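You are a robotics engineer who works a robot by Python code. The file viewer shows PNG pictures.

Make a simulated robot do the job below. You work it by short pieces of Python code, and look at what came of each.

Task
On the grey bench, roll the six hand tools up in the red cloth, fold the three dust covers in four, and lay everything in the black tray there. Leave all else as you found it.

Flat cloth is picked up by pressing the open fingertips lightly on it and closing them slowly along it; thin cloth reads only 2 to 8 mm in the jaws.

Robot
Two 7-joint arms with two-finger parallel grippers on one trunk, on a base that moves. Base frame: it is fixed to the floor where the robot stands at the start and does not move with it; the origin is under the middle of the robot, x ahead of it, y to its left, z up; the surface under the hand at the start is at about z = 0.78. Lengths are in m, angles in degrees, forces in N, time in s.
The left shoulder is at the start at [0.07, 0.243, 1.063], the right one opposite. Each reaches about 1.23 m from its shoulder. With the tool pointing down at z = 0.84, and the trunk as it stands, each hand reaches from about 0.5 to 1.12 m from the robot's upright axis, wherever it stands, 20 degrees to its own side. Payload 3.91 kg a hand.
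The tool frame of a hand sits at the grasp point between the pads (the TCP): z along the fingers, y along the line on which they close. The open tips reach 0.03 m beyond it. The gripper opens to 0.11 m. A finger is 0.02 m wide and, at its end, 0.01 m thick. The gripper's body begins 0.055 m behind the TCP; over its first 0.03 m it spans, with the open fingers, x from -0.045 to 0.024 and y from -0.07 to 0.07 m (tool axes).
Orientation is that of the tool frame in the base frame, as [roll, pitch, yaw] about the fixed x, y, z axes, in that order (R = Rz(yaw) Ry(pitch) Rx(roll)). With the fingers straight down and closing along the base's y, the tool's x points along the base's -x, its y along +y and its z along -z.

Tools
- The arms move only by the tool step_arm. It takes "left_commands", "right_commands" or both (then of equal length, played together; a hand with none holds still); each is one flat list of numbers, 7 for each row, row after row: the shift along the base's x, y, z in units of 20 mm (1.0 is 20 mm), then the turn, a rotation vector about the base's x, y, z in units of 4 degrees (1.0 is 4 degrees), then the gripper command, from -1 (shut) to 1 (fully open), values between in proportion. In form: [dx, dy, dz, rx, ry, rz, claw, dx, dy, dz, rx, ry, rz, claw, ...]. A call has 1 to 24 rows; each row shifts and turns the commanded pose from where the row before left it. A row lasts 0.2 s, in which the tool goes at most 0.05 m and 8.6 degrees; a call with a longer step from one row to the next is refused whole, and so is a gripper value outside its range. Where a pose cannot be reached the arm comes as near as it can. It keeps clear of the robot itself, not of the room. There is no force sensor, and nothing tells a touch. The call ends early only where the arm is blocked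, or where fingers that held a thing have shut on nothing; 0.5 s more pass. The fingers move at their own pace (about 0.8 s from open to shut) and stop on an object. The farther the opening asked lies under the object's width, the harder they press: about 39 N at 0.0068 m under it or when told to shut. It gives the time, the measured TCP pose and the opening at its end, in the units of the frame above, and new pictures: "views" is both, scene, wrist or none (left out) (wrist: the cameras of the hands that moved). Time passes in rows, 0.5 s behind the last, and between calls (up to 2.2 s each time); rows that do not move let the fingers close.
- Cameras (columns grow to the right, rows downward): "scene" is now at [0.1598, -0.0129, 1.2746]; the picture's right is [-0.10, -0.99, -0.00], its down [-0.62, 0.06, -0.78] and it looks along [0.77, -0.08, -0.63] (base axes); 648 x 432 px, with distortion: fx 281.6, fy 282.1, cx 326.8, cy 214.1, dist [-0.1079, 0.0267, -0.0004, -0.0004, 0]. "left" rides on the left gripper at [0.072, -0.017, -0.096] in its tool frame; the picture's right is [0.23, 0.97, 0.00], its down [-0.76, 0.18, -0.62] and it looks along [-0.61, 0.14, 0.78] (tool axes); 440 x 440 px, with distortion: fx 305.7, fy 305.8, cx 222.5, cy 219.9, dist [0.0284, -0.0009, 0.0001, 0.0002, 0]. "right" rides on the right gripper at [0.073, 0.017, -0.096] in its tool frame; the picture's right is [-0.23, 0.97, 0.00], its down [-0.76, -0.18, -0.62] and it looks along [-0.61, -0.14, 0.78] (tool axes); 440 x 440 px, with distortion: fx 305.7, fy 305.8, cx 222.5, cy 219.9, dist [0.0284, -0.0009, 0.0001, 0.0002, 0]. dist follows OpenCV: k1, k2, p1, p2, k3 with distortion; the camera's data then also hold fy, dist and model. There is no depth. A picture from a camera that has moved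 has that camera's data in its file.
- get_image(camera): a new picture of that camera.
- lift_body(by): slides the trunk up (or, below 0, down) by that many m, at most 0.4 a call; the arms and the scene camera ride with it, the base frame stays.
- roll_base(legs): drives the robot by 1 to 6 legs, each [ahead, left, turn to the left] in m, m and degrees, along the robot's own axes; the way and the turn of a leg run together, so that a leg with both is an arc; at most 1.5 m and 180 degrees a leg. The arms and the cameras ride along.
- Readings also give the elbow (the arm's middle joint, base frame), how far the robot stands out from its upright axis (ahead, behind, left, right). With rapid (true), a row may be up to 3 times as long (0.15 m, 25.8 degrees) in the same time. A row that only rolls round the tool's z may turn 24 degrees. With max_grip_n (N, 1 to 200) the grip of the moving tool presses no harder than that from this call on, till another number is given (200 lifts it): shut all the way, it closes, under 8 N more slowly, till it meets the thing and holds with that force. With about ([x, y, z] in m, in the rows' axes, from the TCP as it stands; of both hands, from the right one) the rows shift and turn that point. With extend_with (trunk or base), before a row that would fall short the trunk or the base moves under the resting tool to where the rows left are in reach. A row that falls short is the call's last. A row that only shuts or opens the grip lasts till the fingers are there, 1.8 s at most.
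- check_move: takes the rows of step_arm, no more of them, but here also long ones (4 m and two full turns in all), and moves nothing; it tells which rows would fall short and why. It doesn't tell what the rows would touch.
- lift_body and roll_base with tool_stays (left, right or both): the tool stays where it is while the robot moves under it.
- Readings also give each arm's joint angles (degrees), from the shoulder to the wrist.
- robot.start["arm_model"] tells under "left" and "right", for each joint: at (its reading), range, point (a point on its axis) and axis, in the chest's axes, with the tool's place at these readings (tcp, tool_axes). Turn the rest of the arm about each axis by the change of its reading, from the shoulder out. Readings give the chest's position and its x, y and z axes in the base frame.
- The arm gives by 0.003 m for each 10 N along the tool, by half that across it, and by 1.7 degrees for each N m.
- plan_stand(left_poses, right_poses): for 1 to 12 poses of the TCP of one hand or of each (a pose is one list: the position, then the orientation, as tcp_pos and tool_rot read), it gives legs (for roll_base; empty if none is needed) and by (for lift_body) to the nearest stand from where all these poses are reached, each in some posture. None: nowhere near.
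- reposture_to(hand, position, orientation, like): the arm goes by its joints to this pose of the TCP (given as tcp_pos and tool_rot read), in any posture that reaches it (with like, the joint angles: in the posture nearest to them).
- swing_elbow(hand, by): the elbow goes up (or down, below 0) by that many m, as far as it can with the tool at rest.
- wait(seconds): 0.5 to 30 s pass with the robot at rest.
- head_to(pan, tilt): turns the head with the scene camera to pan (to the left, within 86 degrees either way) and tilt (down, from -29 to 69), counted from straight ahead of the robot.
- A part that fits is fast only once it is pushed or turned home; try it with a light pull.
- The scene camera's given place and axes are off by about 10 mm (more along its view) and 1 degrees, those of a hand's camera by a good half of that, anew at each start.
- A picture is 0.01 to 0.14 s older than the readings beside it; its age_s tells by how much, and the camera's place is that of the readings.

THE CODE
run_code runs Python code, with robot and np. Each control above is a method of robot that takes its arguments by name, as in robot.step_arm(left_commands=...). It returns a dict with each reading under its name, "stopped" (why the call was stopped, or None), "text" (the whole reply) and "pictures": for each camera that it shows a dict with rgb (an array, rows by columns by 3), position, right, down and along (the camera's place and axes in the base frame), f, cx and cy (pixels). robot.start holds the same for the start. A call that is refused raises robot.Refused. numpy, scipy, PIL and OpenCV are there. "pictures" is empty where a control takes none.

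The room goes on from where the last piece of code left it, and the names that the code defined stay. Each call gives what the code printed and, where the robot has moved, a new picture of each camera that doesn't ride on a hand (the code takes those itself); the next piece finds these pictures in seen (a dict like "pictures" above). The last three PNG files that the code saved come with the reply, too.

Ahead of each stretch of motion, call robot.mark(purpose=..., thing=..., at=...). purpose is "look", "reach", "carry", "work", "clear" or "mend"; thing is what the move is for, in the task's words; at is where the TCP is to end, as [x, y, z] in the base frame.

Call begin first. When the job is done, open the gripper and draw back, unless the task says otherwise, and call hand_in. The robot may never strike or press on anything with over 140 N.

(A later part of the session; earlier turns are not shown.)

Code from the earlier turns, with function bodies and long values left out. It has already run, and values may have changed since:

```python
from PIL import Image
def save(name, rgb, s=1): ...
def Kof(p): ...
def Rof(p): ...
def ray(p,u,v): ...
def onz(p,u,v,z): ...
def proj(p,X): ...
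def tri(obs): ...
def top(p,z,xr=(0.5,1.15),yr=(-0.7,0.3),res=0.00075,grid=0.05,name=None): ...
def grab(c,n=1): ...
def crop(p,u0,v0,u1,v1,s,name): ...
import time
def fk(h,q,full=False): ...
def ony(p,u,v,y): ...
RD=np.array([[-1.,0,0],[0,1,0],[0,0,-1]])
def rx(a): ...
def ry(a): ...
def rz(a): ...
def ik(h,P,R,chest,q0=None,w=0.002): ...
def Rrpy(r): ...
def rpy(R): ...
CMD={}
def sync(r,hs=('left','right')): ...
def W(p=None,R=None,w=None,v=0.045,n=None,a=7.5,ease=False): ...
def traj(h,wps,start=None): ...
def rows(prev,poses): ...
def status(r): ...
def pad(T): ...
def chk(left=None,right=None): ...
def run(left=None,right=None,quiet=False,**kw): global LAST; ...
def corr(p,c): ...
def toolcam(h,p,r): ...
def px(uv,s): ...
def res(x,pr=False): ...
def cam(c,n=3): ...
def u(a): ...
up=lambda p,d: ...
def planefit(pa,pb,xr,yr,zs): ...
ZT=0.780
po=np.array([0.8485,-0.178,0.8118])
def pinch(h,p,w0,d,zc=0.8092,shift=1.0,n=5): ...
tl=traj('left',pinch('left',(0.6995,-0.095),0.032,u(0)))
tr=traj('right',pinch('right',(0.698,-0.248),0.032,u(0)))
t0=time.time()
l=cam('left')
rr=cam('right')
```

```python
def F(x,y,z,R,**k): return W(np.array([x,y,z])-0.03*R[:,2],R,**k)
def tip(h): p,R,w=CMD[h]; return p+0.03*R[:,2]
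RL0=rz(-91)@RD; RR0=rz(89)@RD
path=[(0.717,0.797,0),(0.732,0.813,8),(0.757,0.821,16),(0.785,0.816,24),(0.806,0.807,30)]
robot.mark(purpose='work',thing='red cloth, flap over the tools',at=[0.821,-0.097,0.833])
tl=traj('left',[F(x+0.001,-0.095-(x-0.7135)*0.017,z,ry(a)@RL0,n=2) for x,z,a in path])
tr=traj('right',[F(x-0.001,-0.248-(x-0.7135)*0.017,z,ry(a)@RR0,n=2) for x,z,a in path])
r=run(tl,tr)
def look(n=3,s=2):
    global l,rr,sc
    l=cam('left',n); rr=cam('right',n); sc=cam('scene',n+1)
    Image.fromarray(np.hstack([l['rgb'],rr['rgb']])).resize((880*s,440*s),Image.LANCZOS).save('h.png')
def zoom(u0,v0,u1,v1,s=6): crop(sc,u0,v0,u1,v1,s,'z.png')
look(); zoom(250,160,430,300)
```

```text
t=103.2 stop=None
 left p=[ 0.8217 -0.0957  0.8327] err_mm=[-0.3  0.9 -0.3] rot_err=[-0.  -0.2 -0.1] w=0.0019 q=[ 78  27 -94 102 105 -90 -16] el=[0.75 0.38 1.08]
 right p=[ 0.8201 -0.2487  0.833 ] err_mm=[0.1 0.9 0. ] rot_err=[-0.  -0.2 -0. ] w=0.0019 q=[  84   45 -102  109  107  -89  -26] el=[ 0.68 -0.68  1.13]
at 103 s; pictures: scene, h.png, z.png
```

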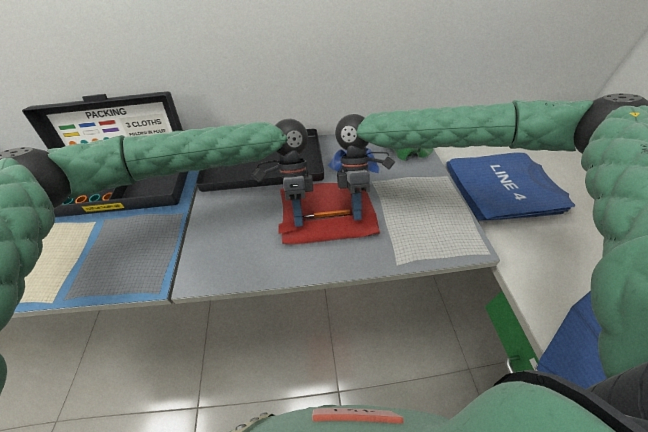

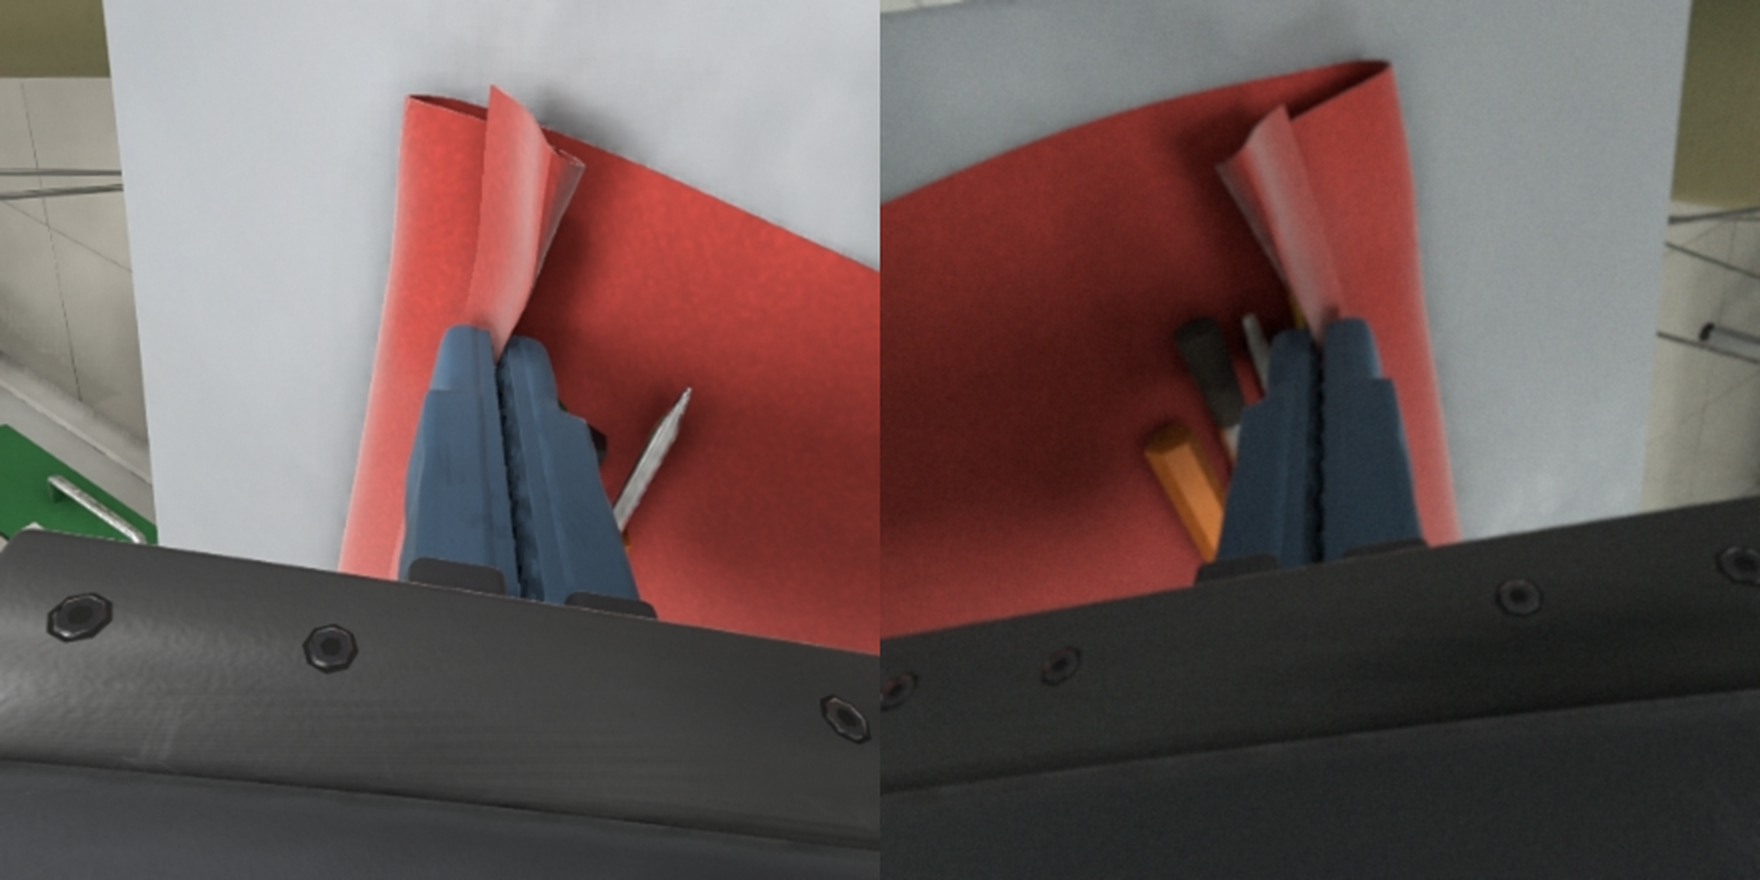

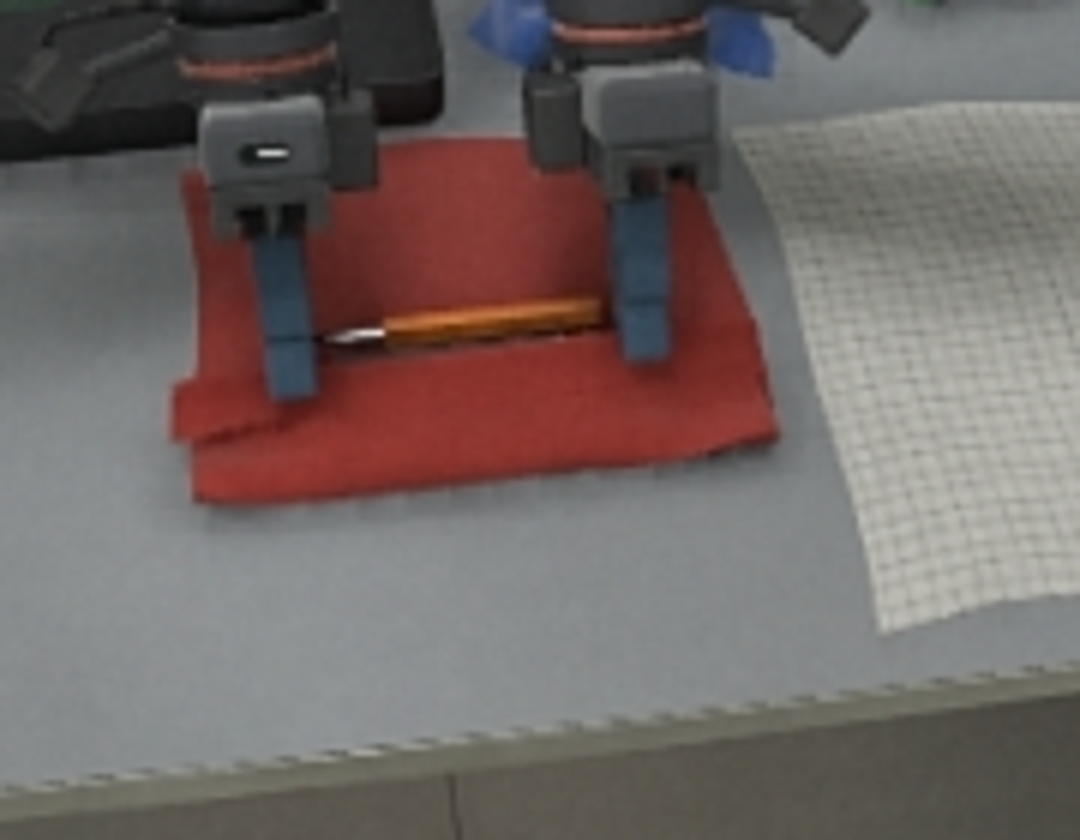

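```python
def tops(z,xr,yr,res=0.0005,cs=None,name='t.png',grid=0.02):
    cs=cs or [sc,l,rr]
    Image.fromarray(np.hstack([top(c,z,xr,yr,res=res,grid=grid) for c in cs])).save(name)
tops(ZT+0.008,(0.7,1.0),(-0.34,-0.0),res=0.00055)
```

```text
at 103 s; pictures: t.png
```

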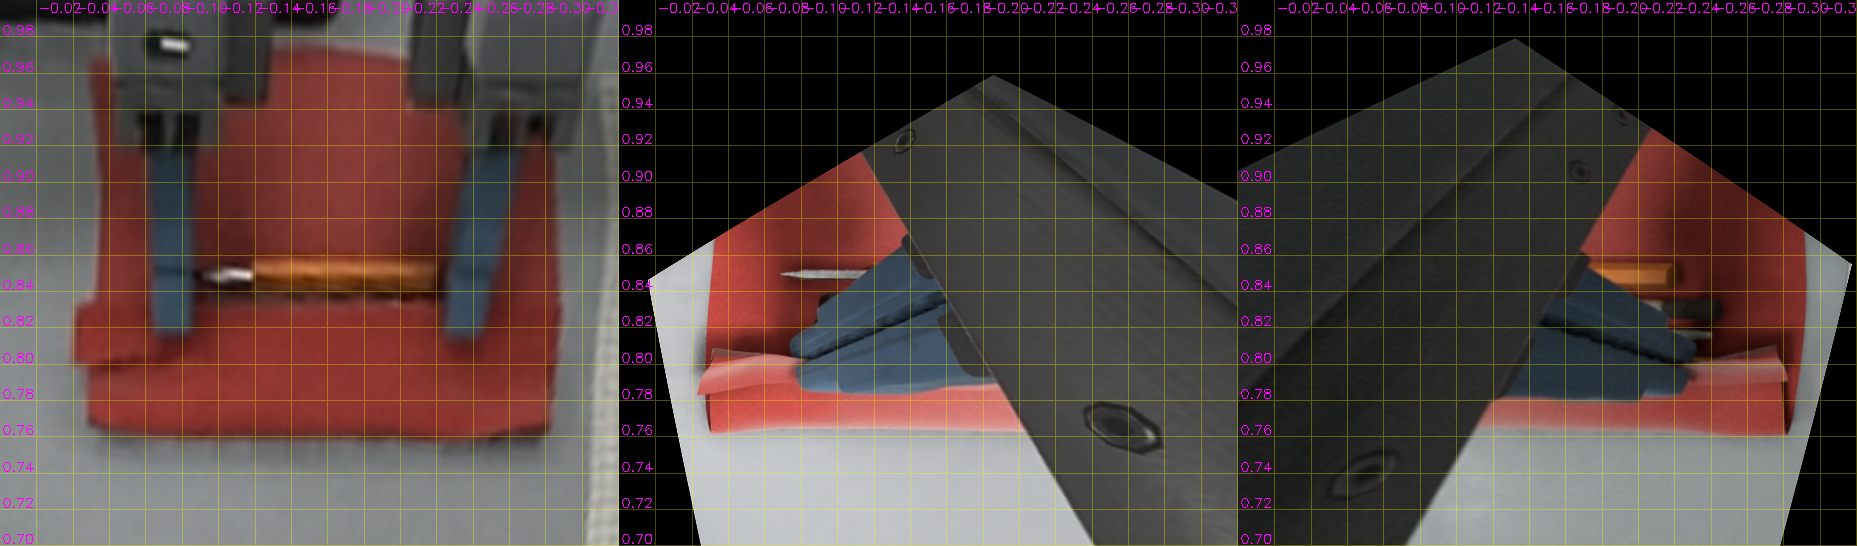

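```python
robot.mark(purpose='work',thing='red cloth, flap over the tools',at=[0.853,-0.097,0.826])
def flap(h,R0,y,dx):
    R=ry(40)@R0; f=np.array([0.835+dx,y,0.8035]); c=ry(40)@np.array([1.,0,0])
    f2=f-0.011*c; f3=f2-0.028*R[:,2]
    return [F(*f,R,n=3),W(n=1),F(*f2,R,w=0.024,n=2),W(n=1),F(*f3,R,n=3)]
tl=traj('left',flap('left',RL0,-0.097,0.001)); tr=traj('right',flap('right',RR0,-0.25,-0.001))
r=run(tl,tr)
look(); zoom(250,160,430,300); tops(ZT+0.010,(0.7,1.0),(-0.34,-0.0),res=0.00055)
```

```text
t=105.8 stop=None
 left p=[ 0.8652 -0.0965  0.8549] err_mm=[ 0.3  0.5 -0.1] rot_err=[-0.2  0.1 -0.1] w=0.0238 q=[ 78  24 -92  92 115 -98 -22] el=[0.76 0.35 1.08]
 right p=[ 0.863  -0.2496  0.8544] err_mm=[ 0.1  0.4 -0.6] rot_err=[ 0.  -0.1 -0. ] w=0.0240 q=[  84   41 -101   99  117  -97  -31] el=[ 0.7  -0.65  1.13]
at 106 s; pictures: scene, h.png, z.png, t.png
```

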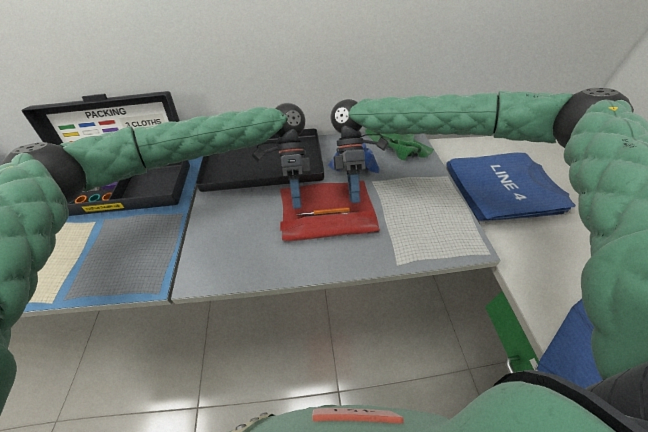

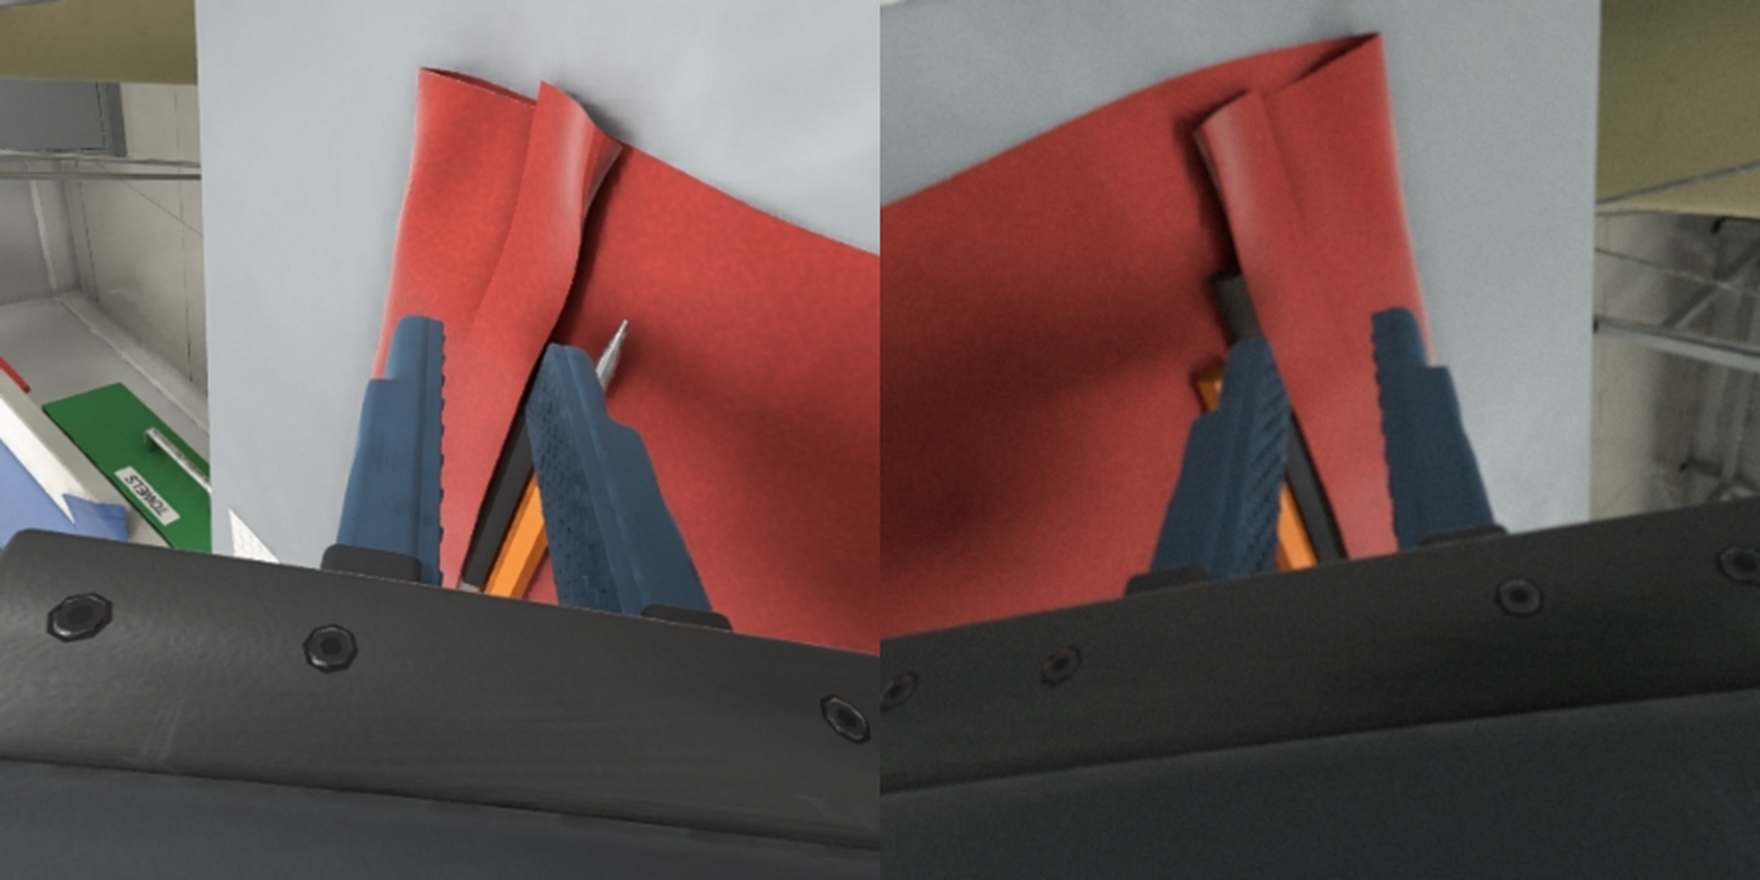

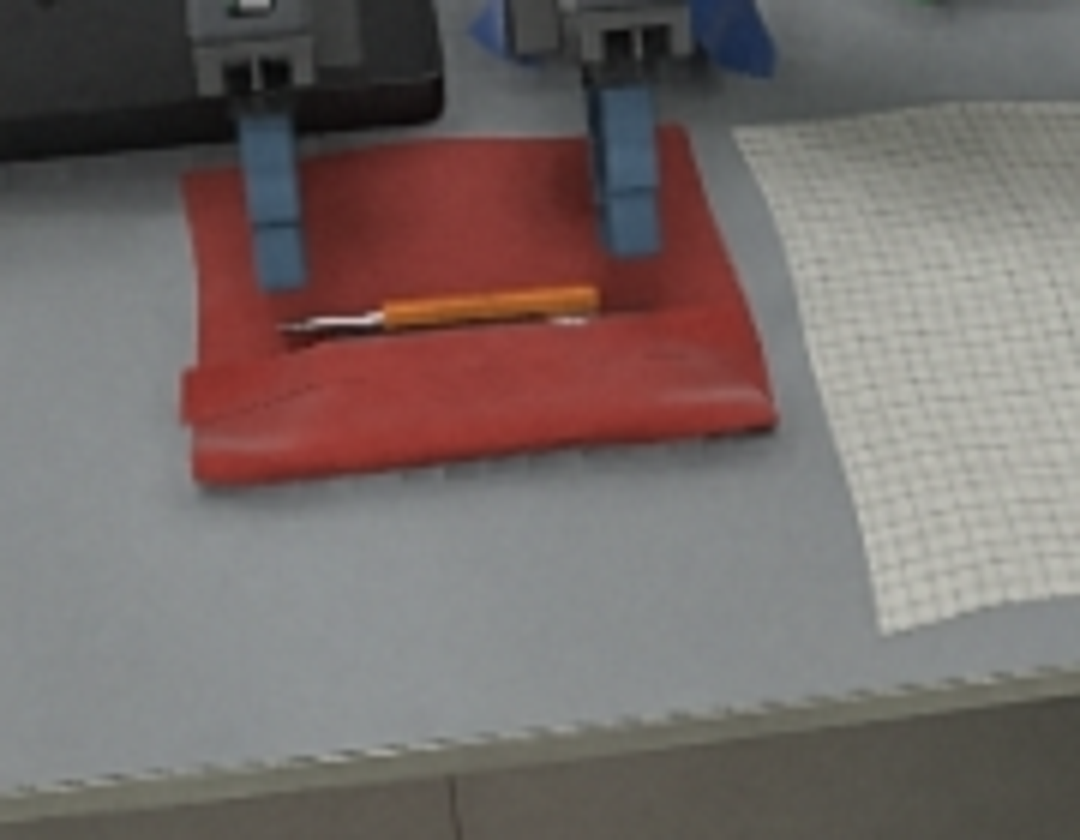

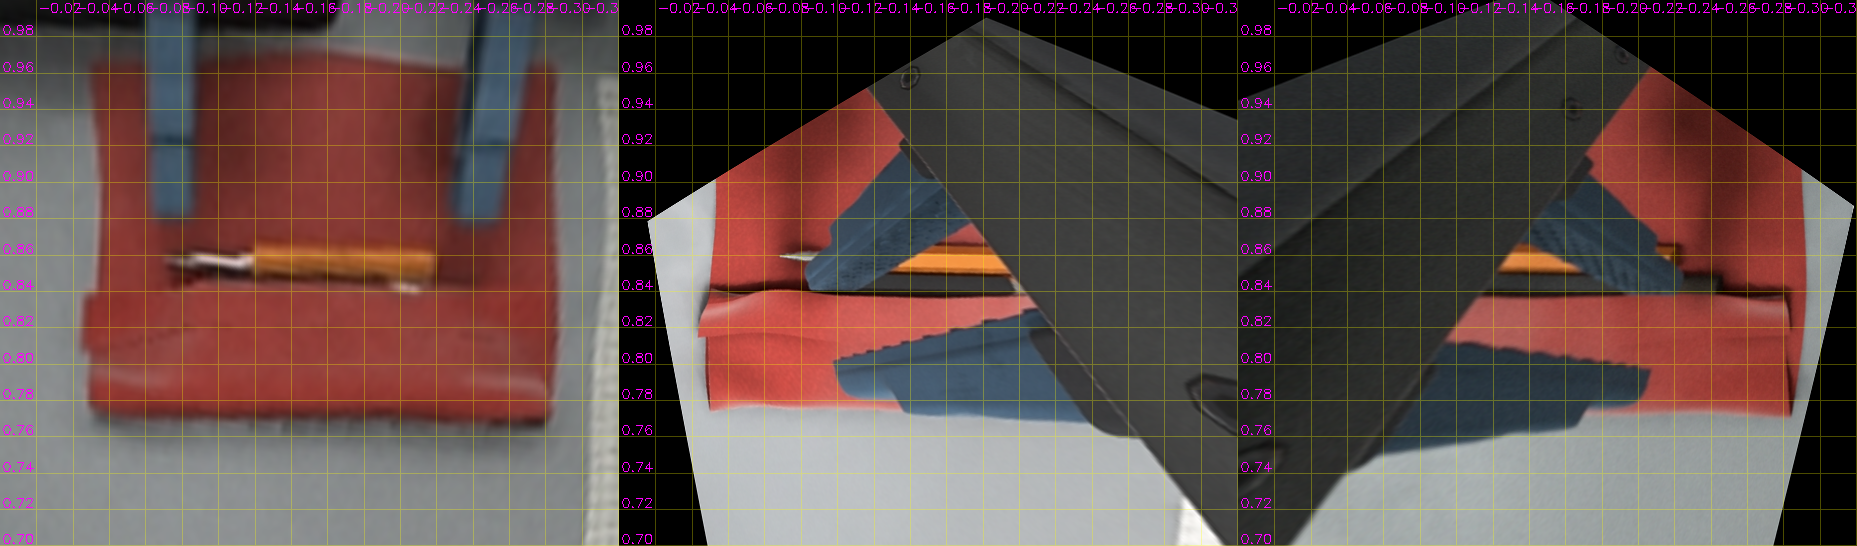

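```python
BETA=20
def RB(h,th): return ry(th)@(rx(-BETA)@RL0 if h=='left' else rx(BETA)@RR0)
YH={'left':-0.145,'right':-0.206}
robot.mark(purpose='reach',thing='tools in the red cloth',at=[0.821,-0.135,0.815])
T={}
for h in YH:
    T[h]=traj(h,[F(0.822,YH[h],0.818,RB(h,0),w=0.108,n=7),F(0.8205,YH[h],0.800,RB(h,0),n=2)])
c=chk(**T)
print(c.keys())
```

```text
every row is in reach
dict_keys(['stopped', 'text', 'every row is in reach', 'pictures'])
at 106 s; pictures: scene
```

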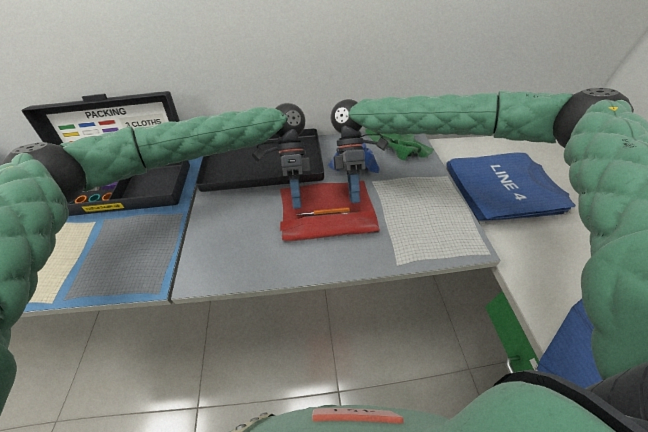

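```python
r=run(**T)
look(); zoom(250,160,430,300); tops(ZT+0.012,(0.7,1.0),(-0.34,-0.0),res=0.00055)
```

```text
t=108.7 stop=None
 left p=[ 0.8204 -0.1341  0.827 ] err_mm=[-0.1  0.6 -1.2] rot_err=[0.1 0.2 0.3] w=0.1083 q=[ 75  33 -93 116  76 -66  -7] el=[0.72 0.42 1.06]
 right p=[ 0.8212 -0.2157  0.8282] err_mm=[0.7 0.6 0. ] rot_err=[-0.1 -0.1 -0.1] w=0.1080 q=[ 80  53 -99 122  82 -60 -20] el=[ 0.62 -0.73  1.12]
at 109 s; pictures: scene, h.png, z.png, t.png
```

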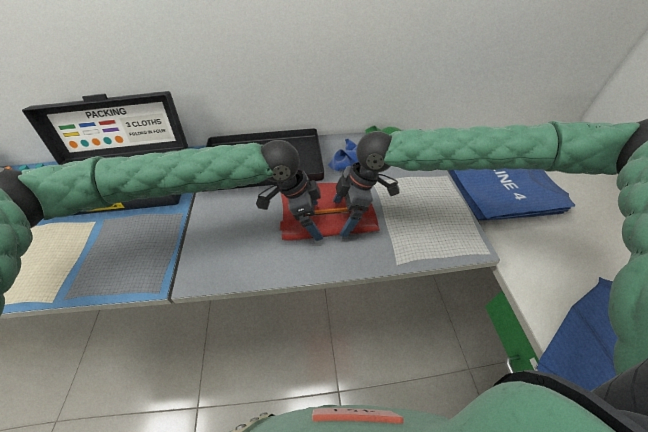

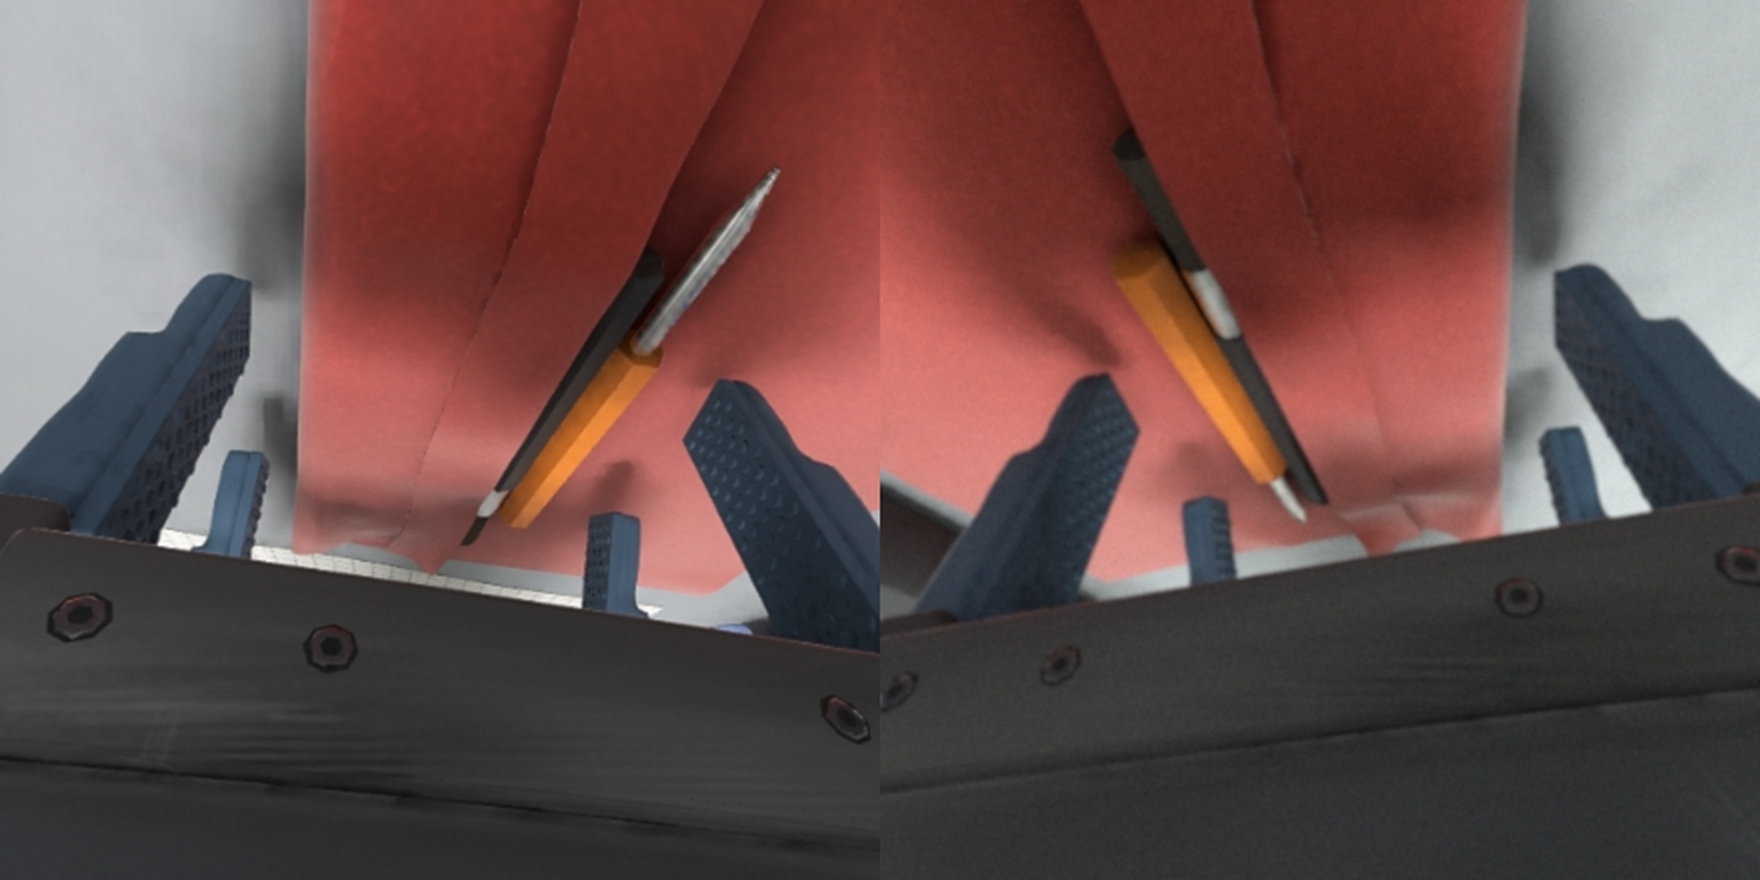

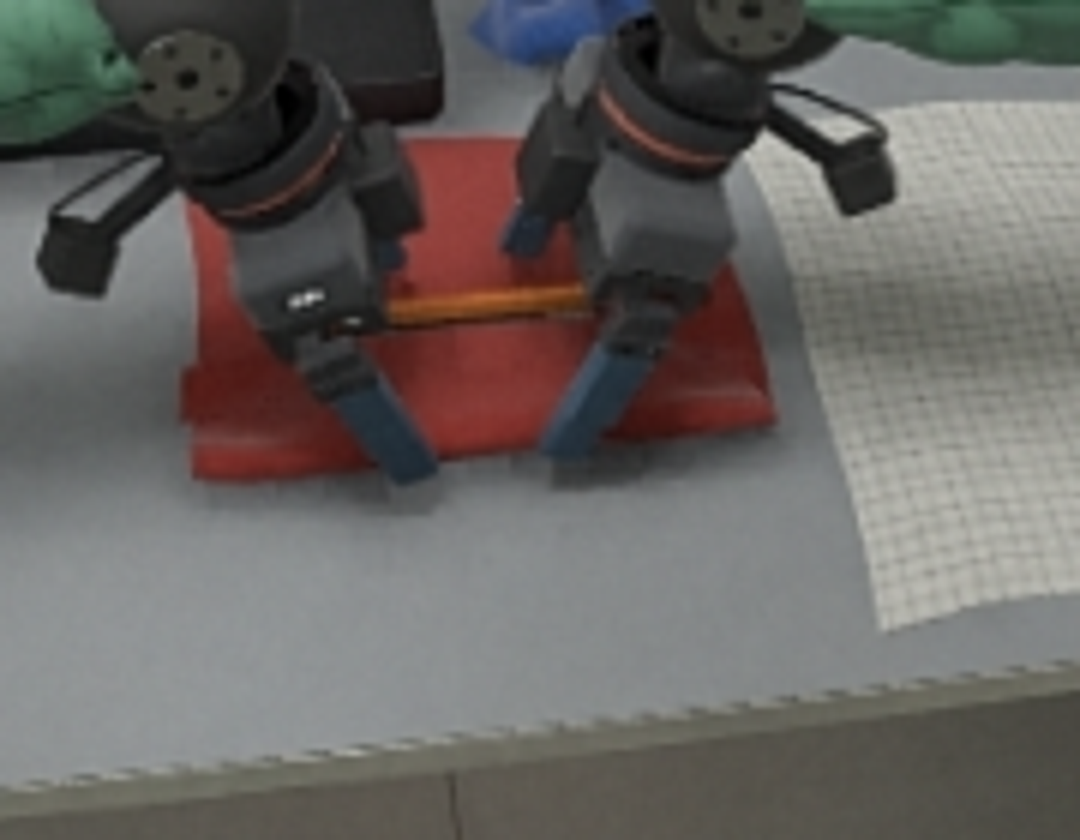

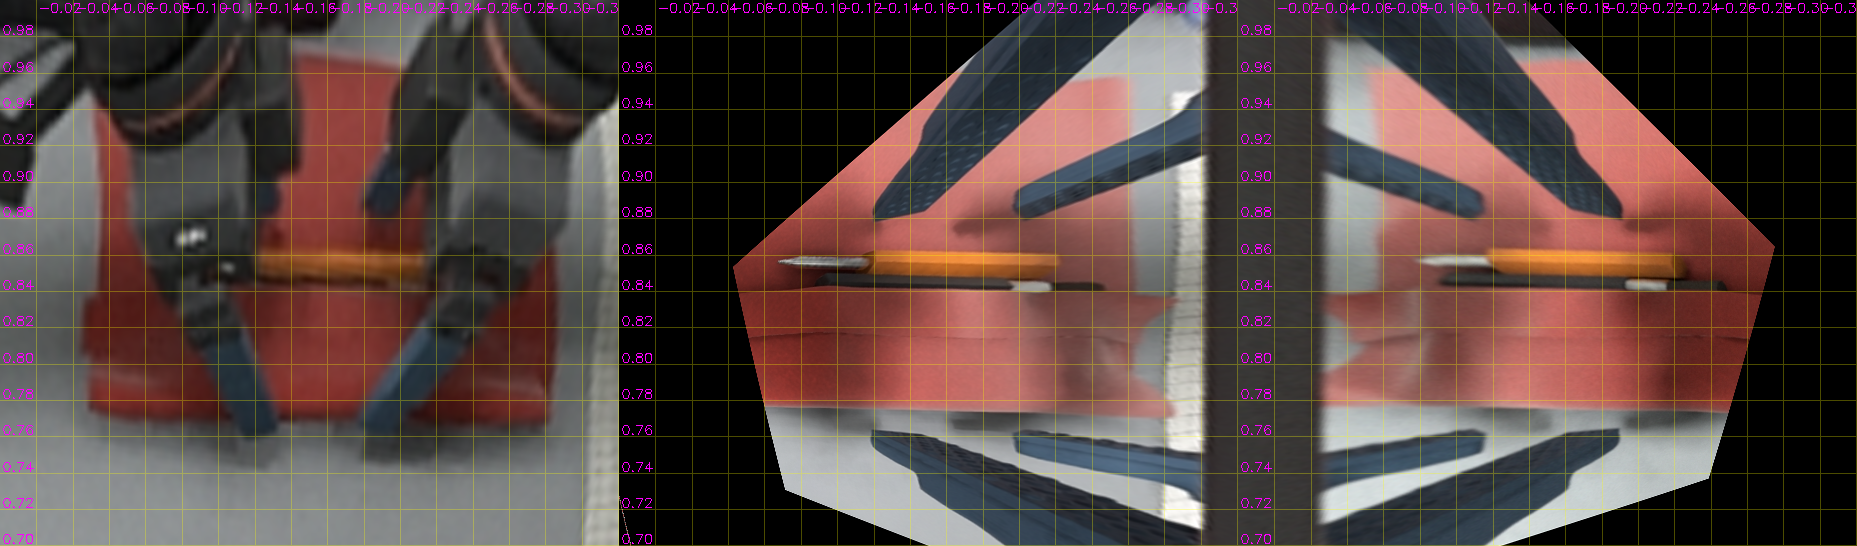

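```python
robot.mark(purpose='work',thing='tools in the red cloth',at=[0.80,-0.135,0.815])
ZF={'left':0.7868,'right':0.7860}
T={}
for h in YH:
    T[h]=traj(h,[F(0.8205,YH[h],ZF[h],RB(h,0),n=3),W(w=0.088,n=2),F(0.806,YH[h],ZF[h],RB(h,0),w=0.058,n=6),W(n=1)])
r=run(**T,max_grip_n=8)
look(); zoom(250,160,430,300)
```

```text
t=113.0 stop=None
 left p=[ 0.8065 -0.1341  0.814 ] err_mm=[ 0.5  0.6 -1. ] rot_err=[ 0.1 -0.  -0. ] w=0.0621 q=[ 74  33 -94 117  74 -65  -6] el=[0.72 0.42 1.05]
 right p=[ 0.8071 -0.2153  0.8138] err_mm=[ 1.1  1.  -0.4] rot_err=[0.2 0.  0.1] w=0.0618 q=[  79   53 -100  123   81  -59  -19] el=[ 0.62 -0.73  1.11]
at 114 s; pictures: scene, h.png, z.png
```

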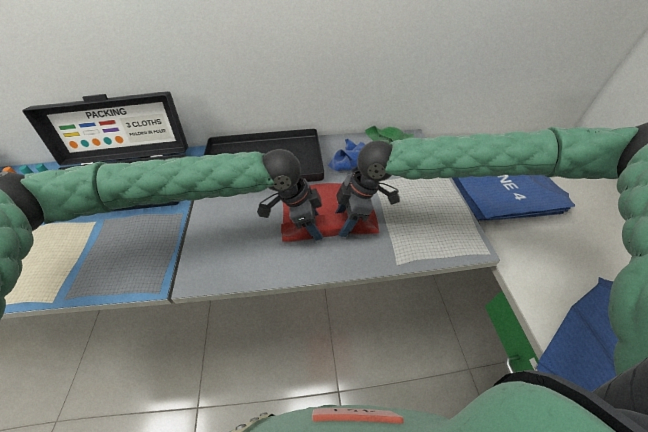

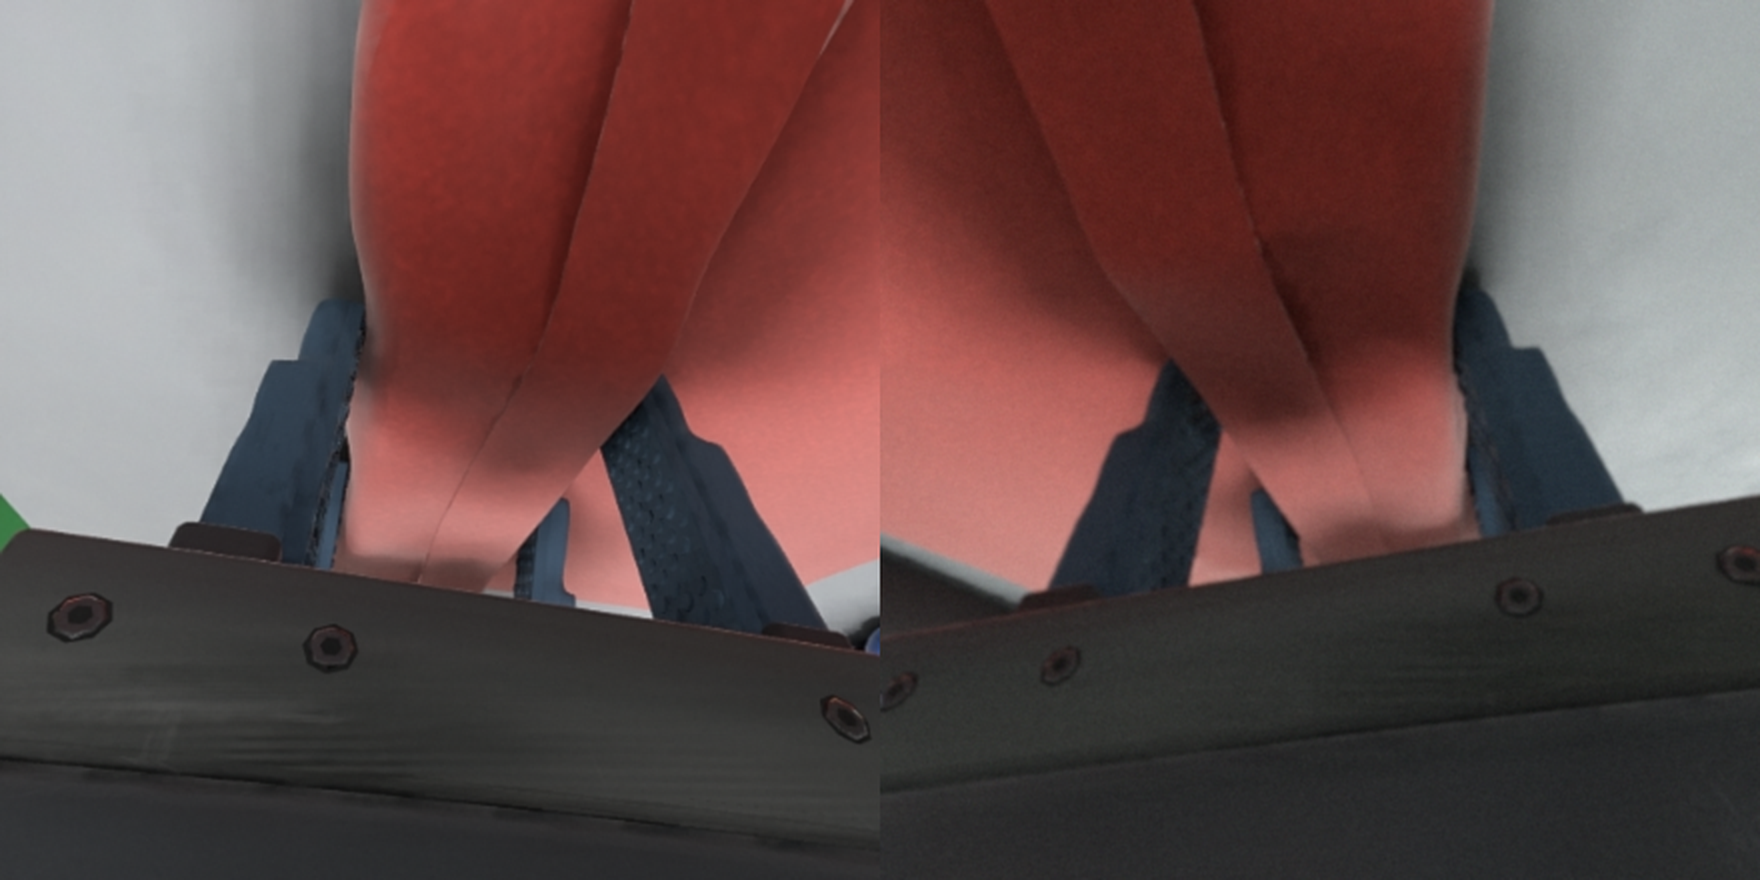

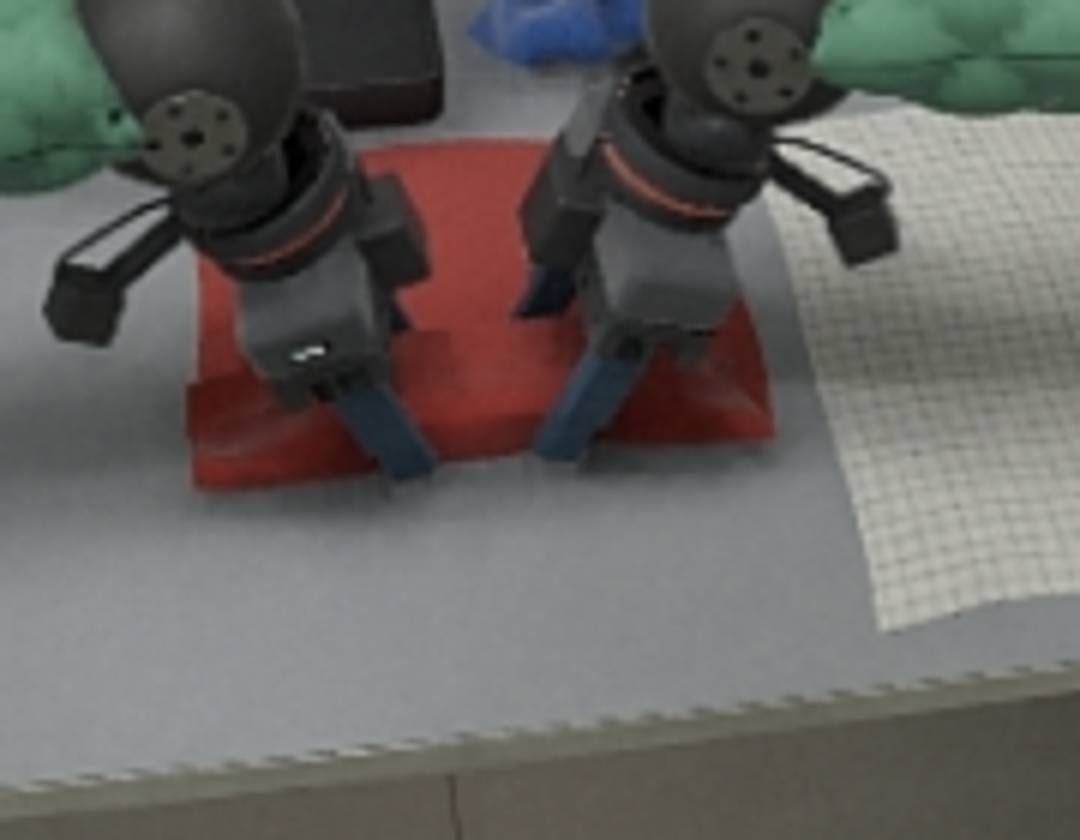

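```python
T={}
for h in YH:
    T[h]=traj(h,[F(0.798,YH[h],ZF[h],RB(h,0),w=0.040,n=5),W(n=2)])
r=run(**T,max_grip_n=10)
look(); zoom(250,160,430,300)
```

```text
t=115.1 stop=None
 left p=[ 0.7988 -0.1343  0.8145] err_mm=[ 0.8  0.4 -0.5] rot_err=[0.3 0.1 0.1] w=0.0554 q=[ 74  33 -94 118  73 -66  -5] el=[0.72 0.42 1.05]
 right p=[ 0.7985 -0.215   0.8144] err_mm=[0.5 1.3 0.2] rot_err=[-0.2 -0.1  0.2] w=0.0556 q=[  79   53 -100  124   80  -59  -18] el=[ 0.62 -0.73  1.11]
at 120 s; pictures: scene, h.png, z.png
```

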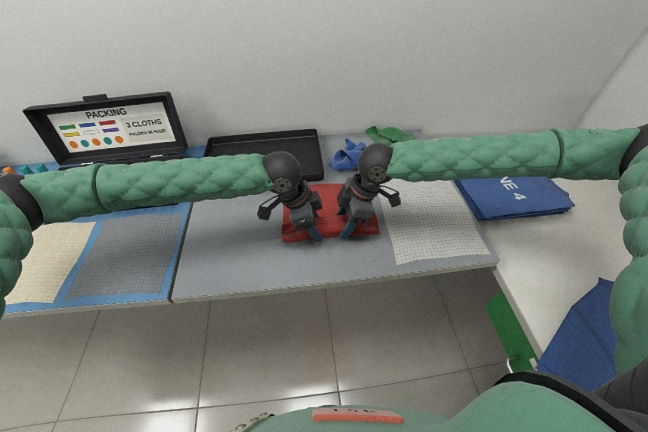

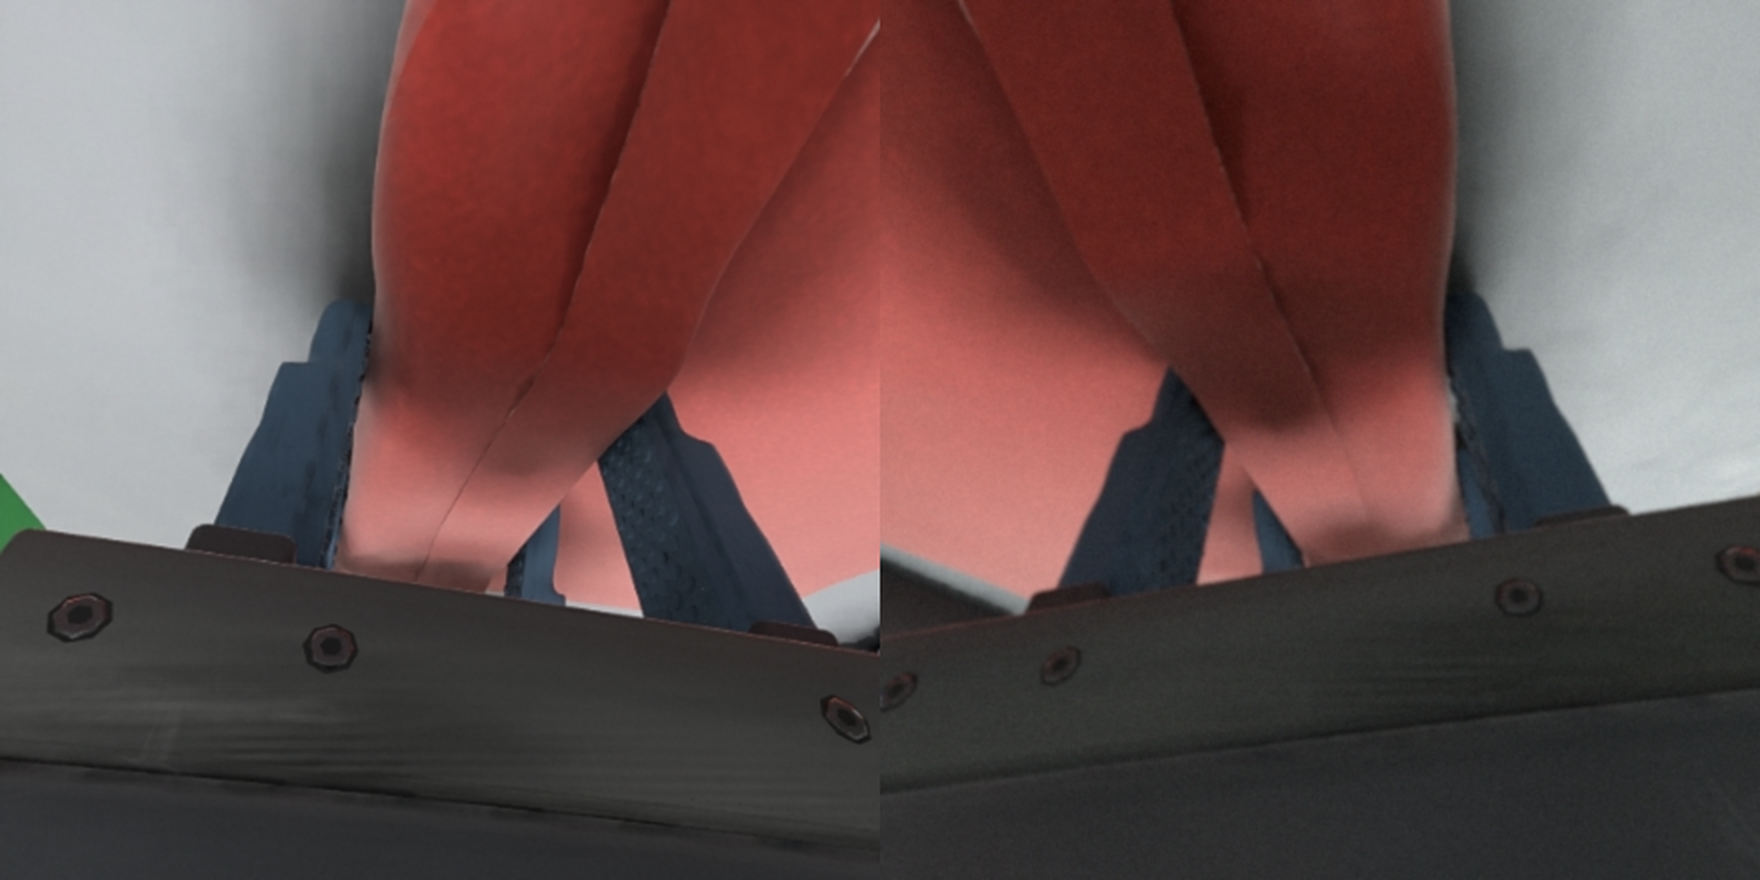

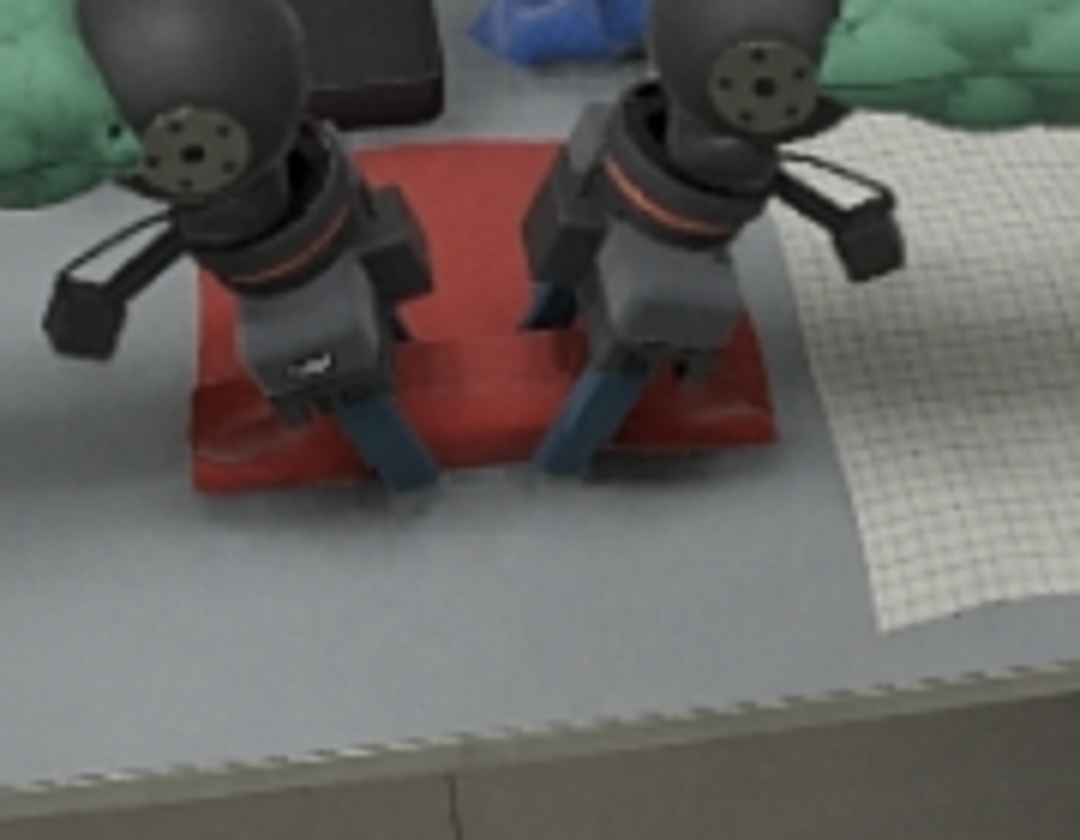

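```python
def lowz(R,w):
    c=np.array([[a,b*(w/2+0.0105),0.0] for a in(-0.01,0.01) for b in(-1,1)])@R.T
    return c[:,2].min()
ZOFF={'left':0.0007,'right':0.0}
def BP(h,th,wact,xc,s,zmin=0.7828,**k):
    # pose whose lowest fingertip corner is at zmin; the point s behind the tips (bundle centre) lies at x=xc, y=YH
    R=RB(h,th); z=zmin+ZOFF[h]-lowz(R,wact)
    x=xc+s*R[0,2]; y=YH[h]+(s-0.010)*R[1,2]
    return F(x,y,z,R,**k)
robot.mark(purpose='work',thing='red cloth, rolling',at=[0.82,-0.135,0.83])
T={h:traj(h,[BP(h,th,0.0555,0.798+0.004*th/45,0.010,n=1) for th in np.linspace(4.5,45,10)]) for h in YH}
chk(**T)
r=run(**T)
look(2); zoom(250,160,430,300)
```

```text
every row is in reach
STOPPED clock: 123.4
left_tcp_pos: [0.8113, -0.1349, 0.831]
left_tool_rot: [-145.1, 17.0, 100.8]
left_width: 0.0386
left_joint angles: [71.1, 29.9, -88.0, 103.8, 109.3, -76.4, -16.4]
left_elbow: [0.729, 0.4, 1.028]
right_tcp_pos: [0.8114, -0.2151, 0.831]
right_tool_rot: [144.4, 15.8, -102.2]
right_width: 0.0418
right_joint angles: [78.6, 47.7, -97.5, 109.4, 116.3, -76.0, -28.5]
right_elbow: [0.653, -0.698, 1.102]
left joints allow a turn about the tool's z of: [150.0, -220.0]
right joints allow a turn about the tool's z of: [220.0, -150.0]
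trunk travel left (down, up): [-0.629, 0.311]
robot x, y, heading: [0.1963, -0.0805, 0.1]
stands out: [0.78, 0.27, 0.55, 0.7]
chest position: [0.2103, -0.0829, 1.1833]
chest axes: [[0.9999, 0.0033, -0.0099], [-0.0033, 1.0, 0.0015], [0.0099, -0.0014, 1.0]]
head pan, tilt: [-8.1, 47.9]
stopped in row 8 (left hand): the held thing left the tool; the commanded pose is now the measured one
Traceback (most recent call last):
  File "code36", line 13, in <module>
    r=run(**T)
  File "code8", line 52, in run
    print('STOPPED',r['text']); sync(r,list(T)); raise RuntimeError('stopped: '+str(r['stopped']))
                                                 ^^^^^^^^^^^^^^^^^^^^^^^^^^^^^^^^^^^^^^^^^^^^^^^^^
RuntimeError: stopped: stopped in row 8 (left hand): the held thing left the tool; the commanded pose is now the measured one
at 124 s; pictures: scene
```

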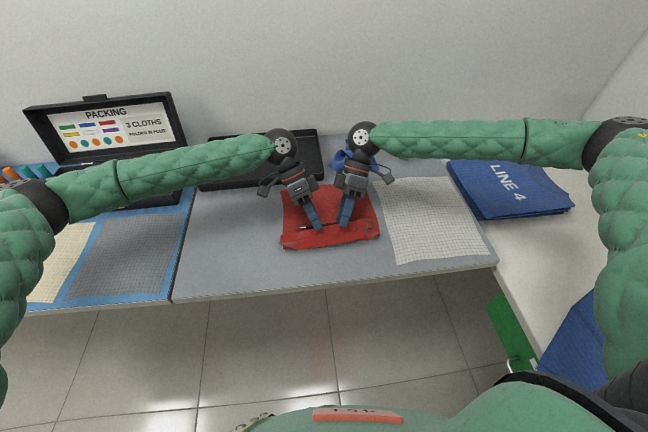

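```python
look(2); zoom(250,160,430,300)
for h in YH: print(h,tip(h).round(4),CMD[h][2])
```

```text
left [ 0.7958 -0.1452  0.8075] 0.04
right [ 0.7957 -0.2049  0.8075] 0.04
at 124 s; pictures: h.png, z.png
```

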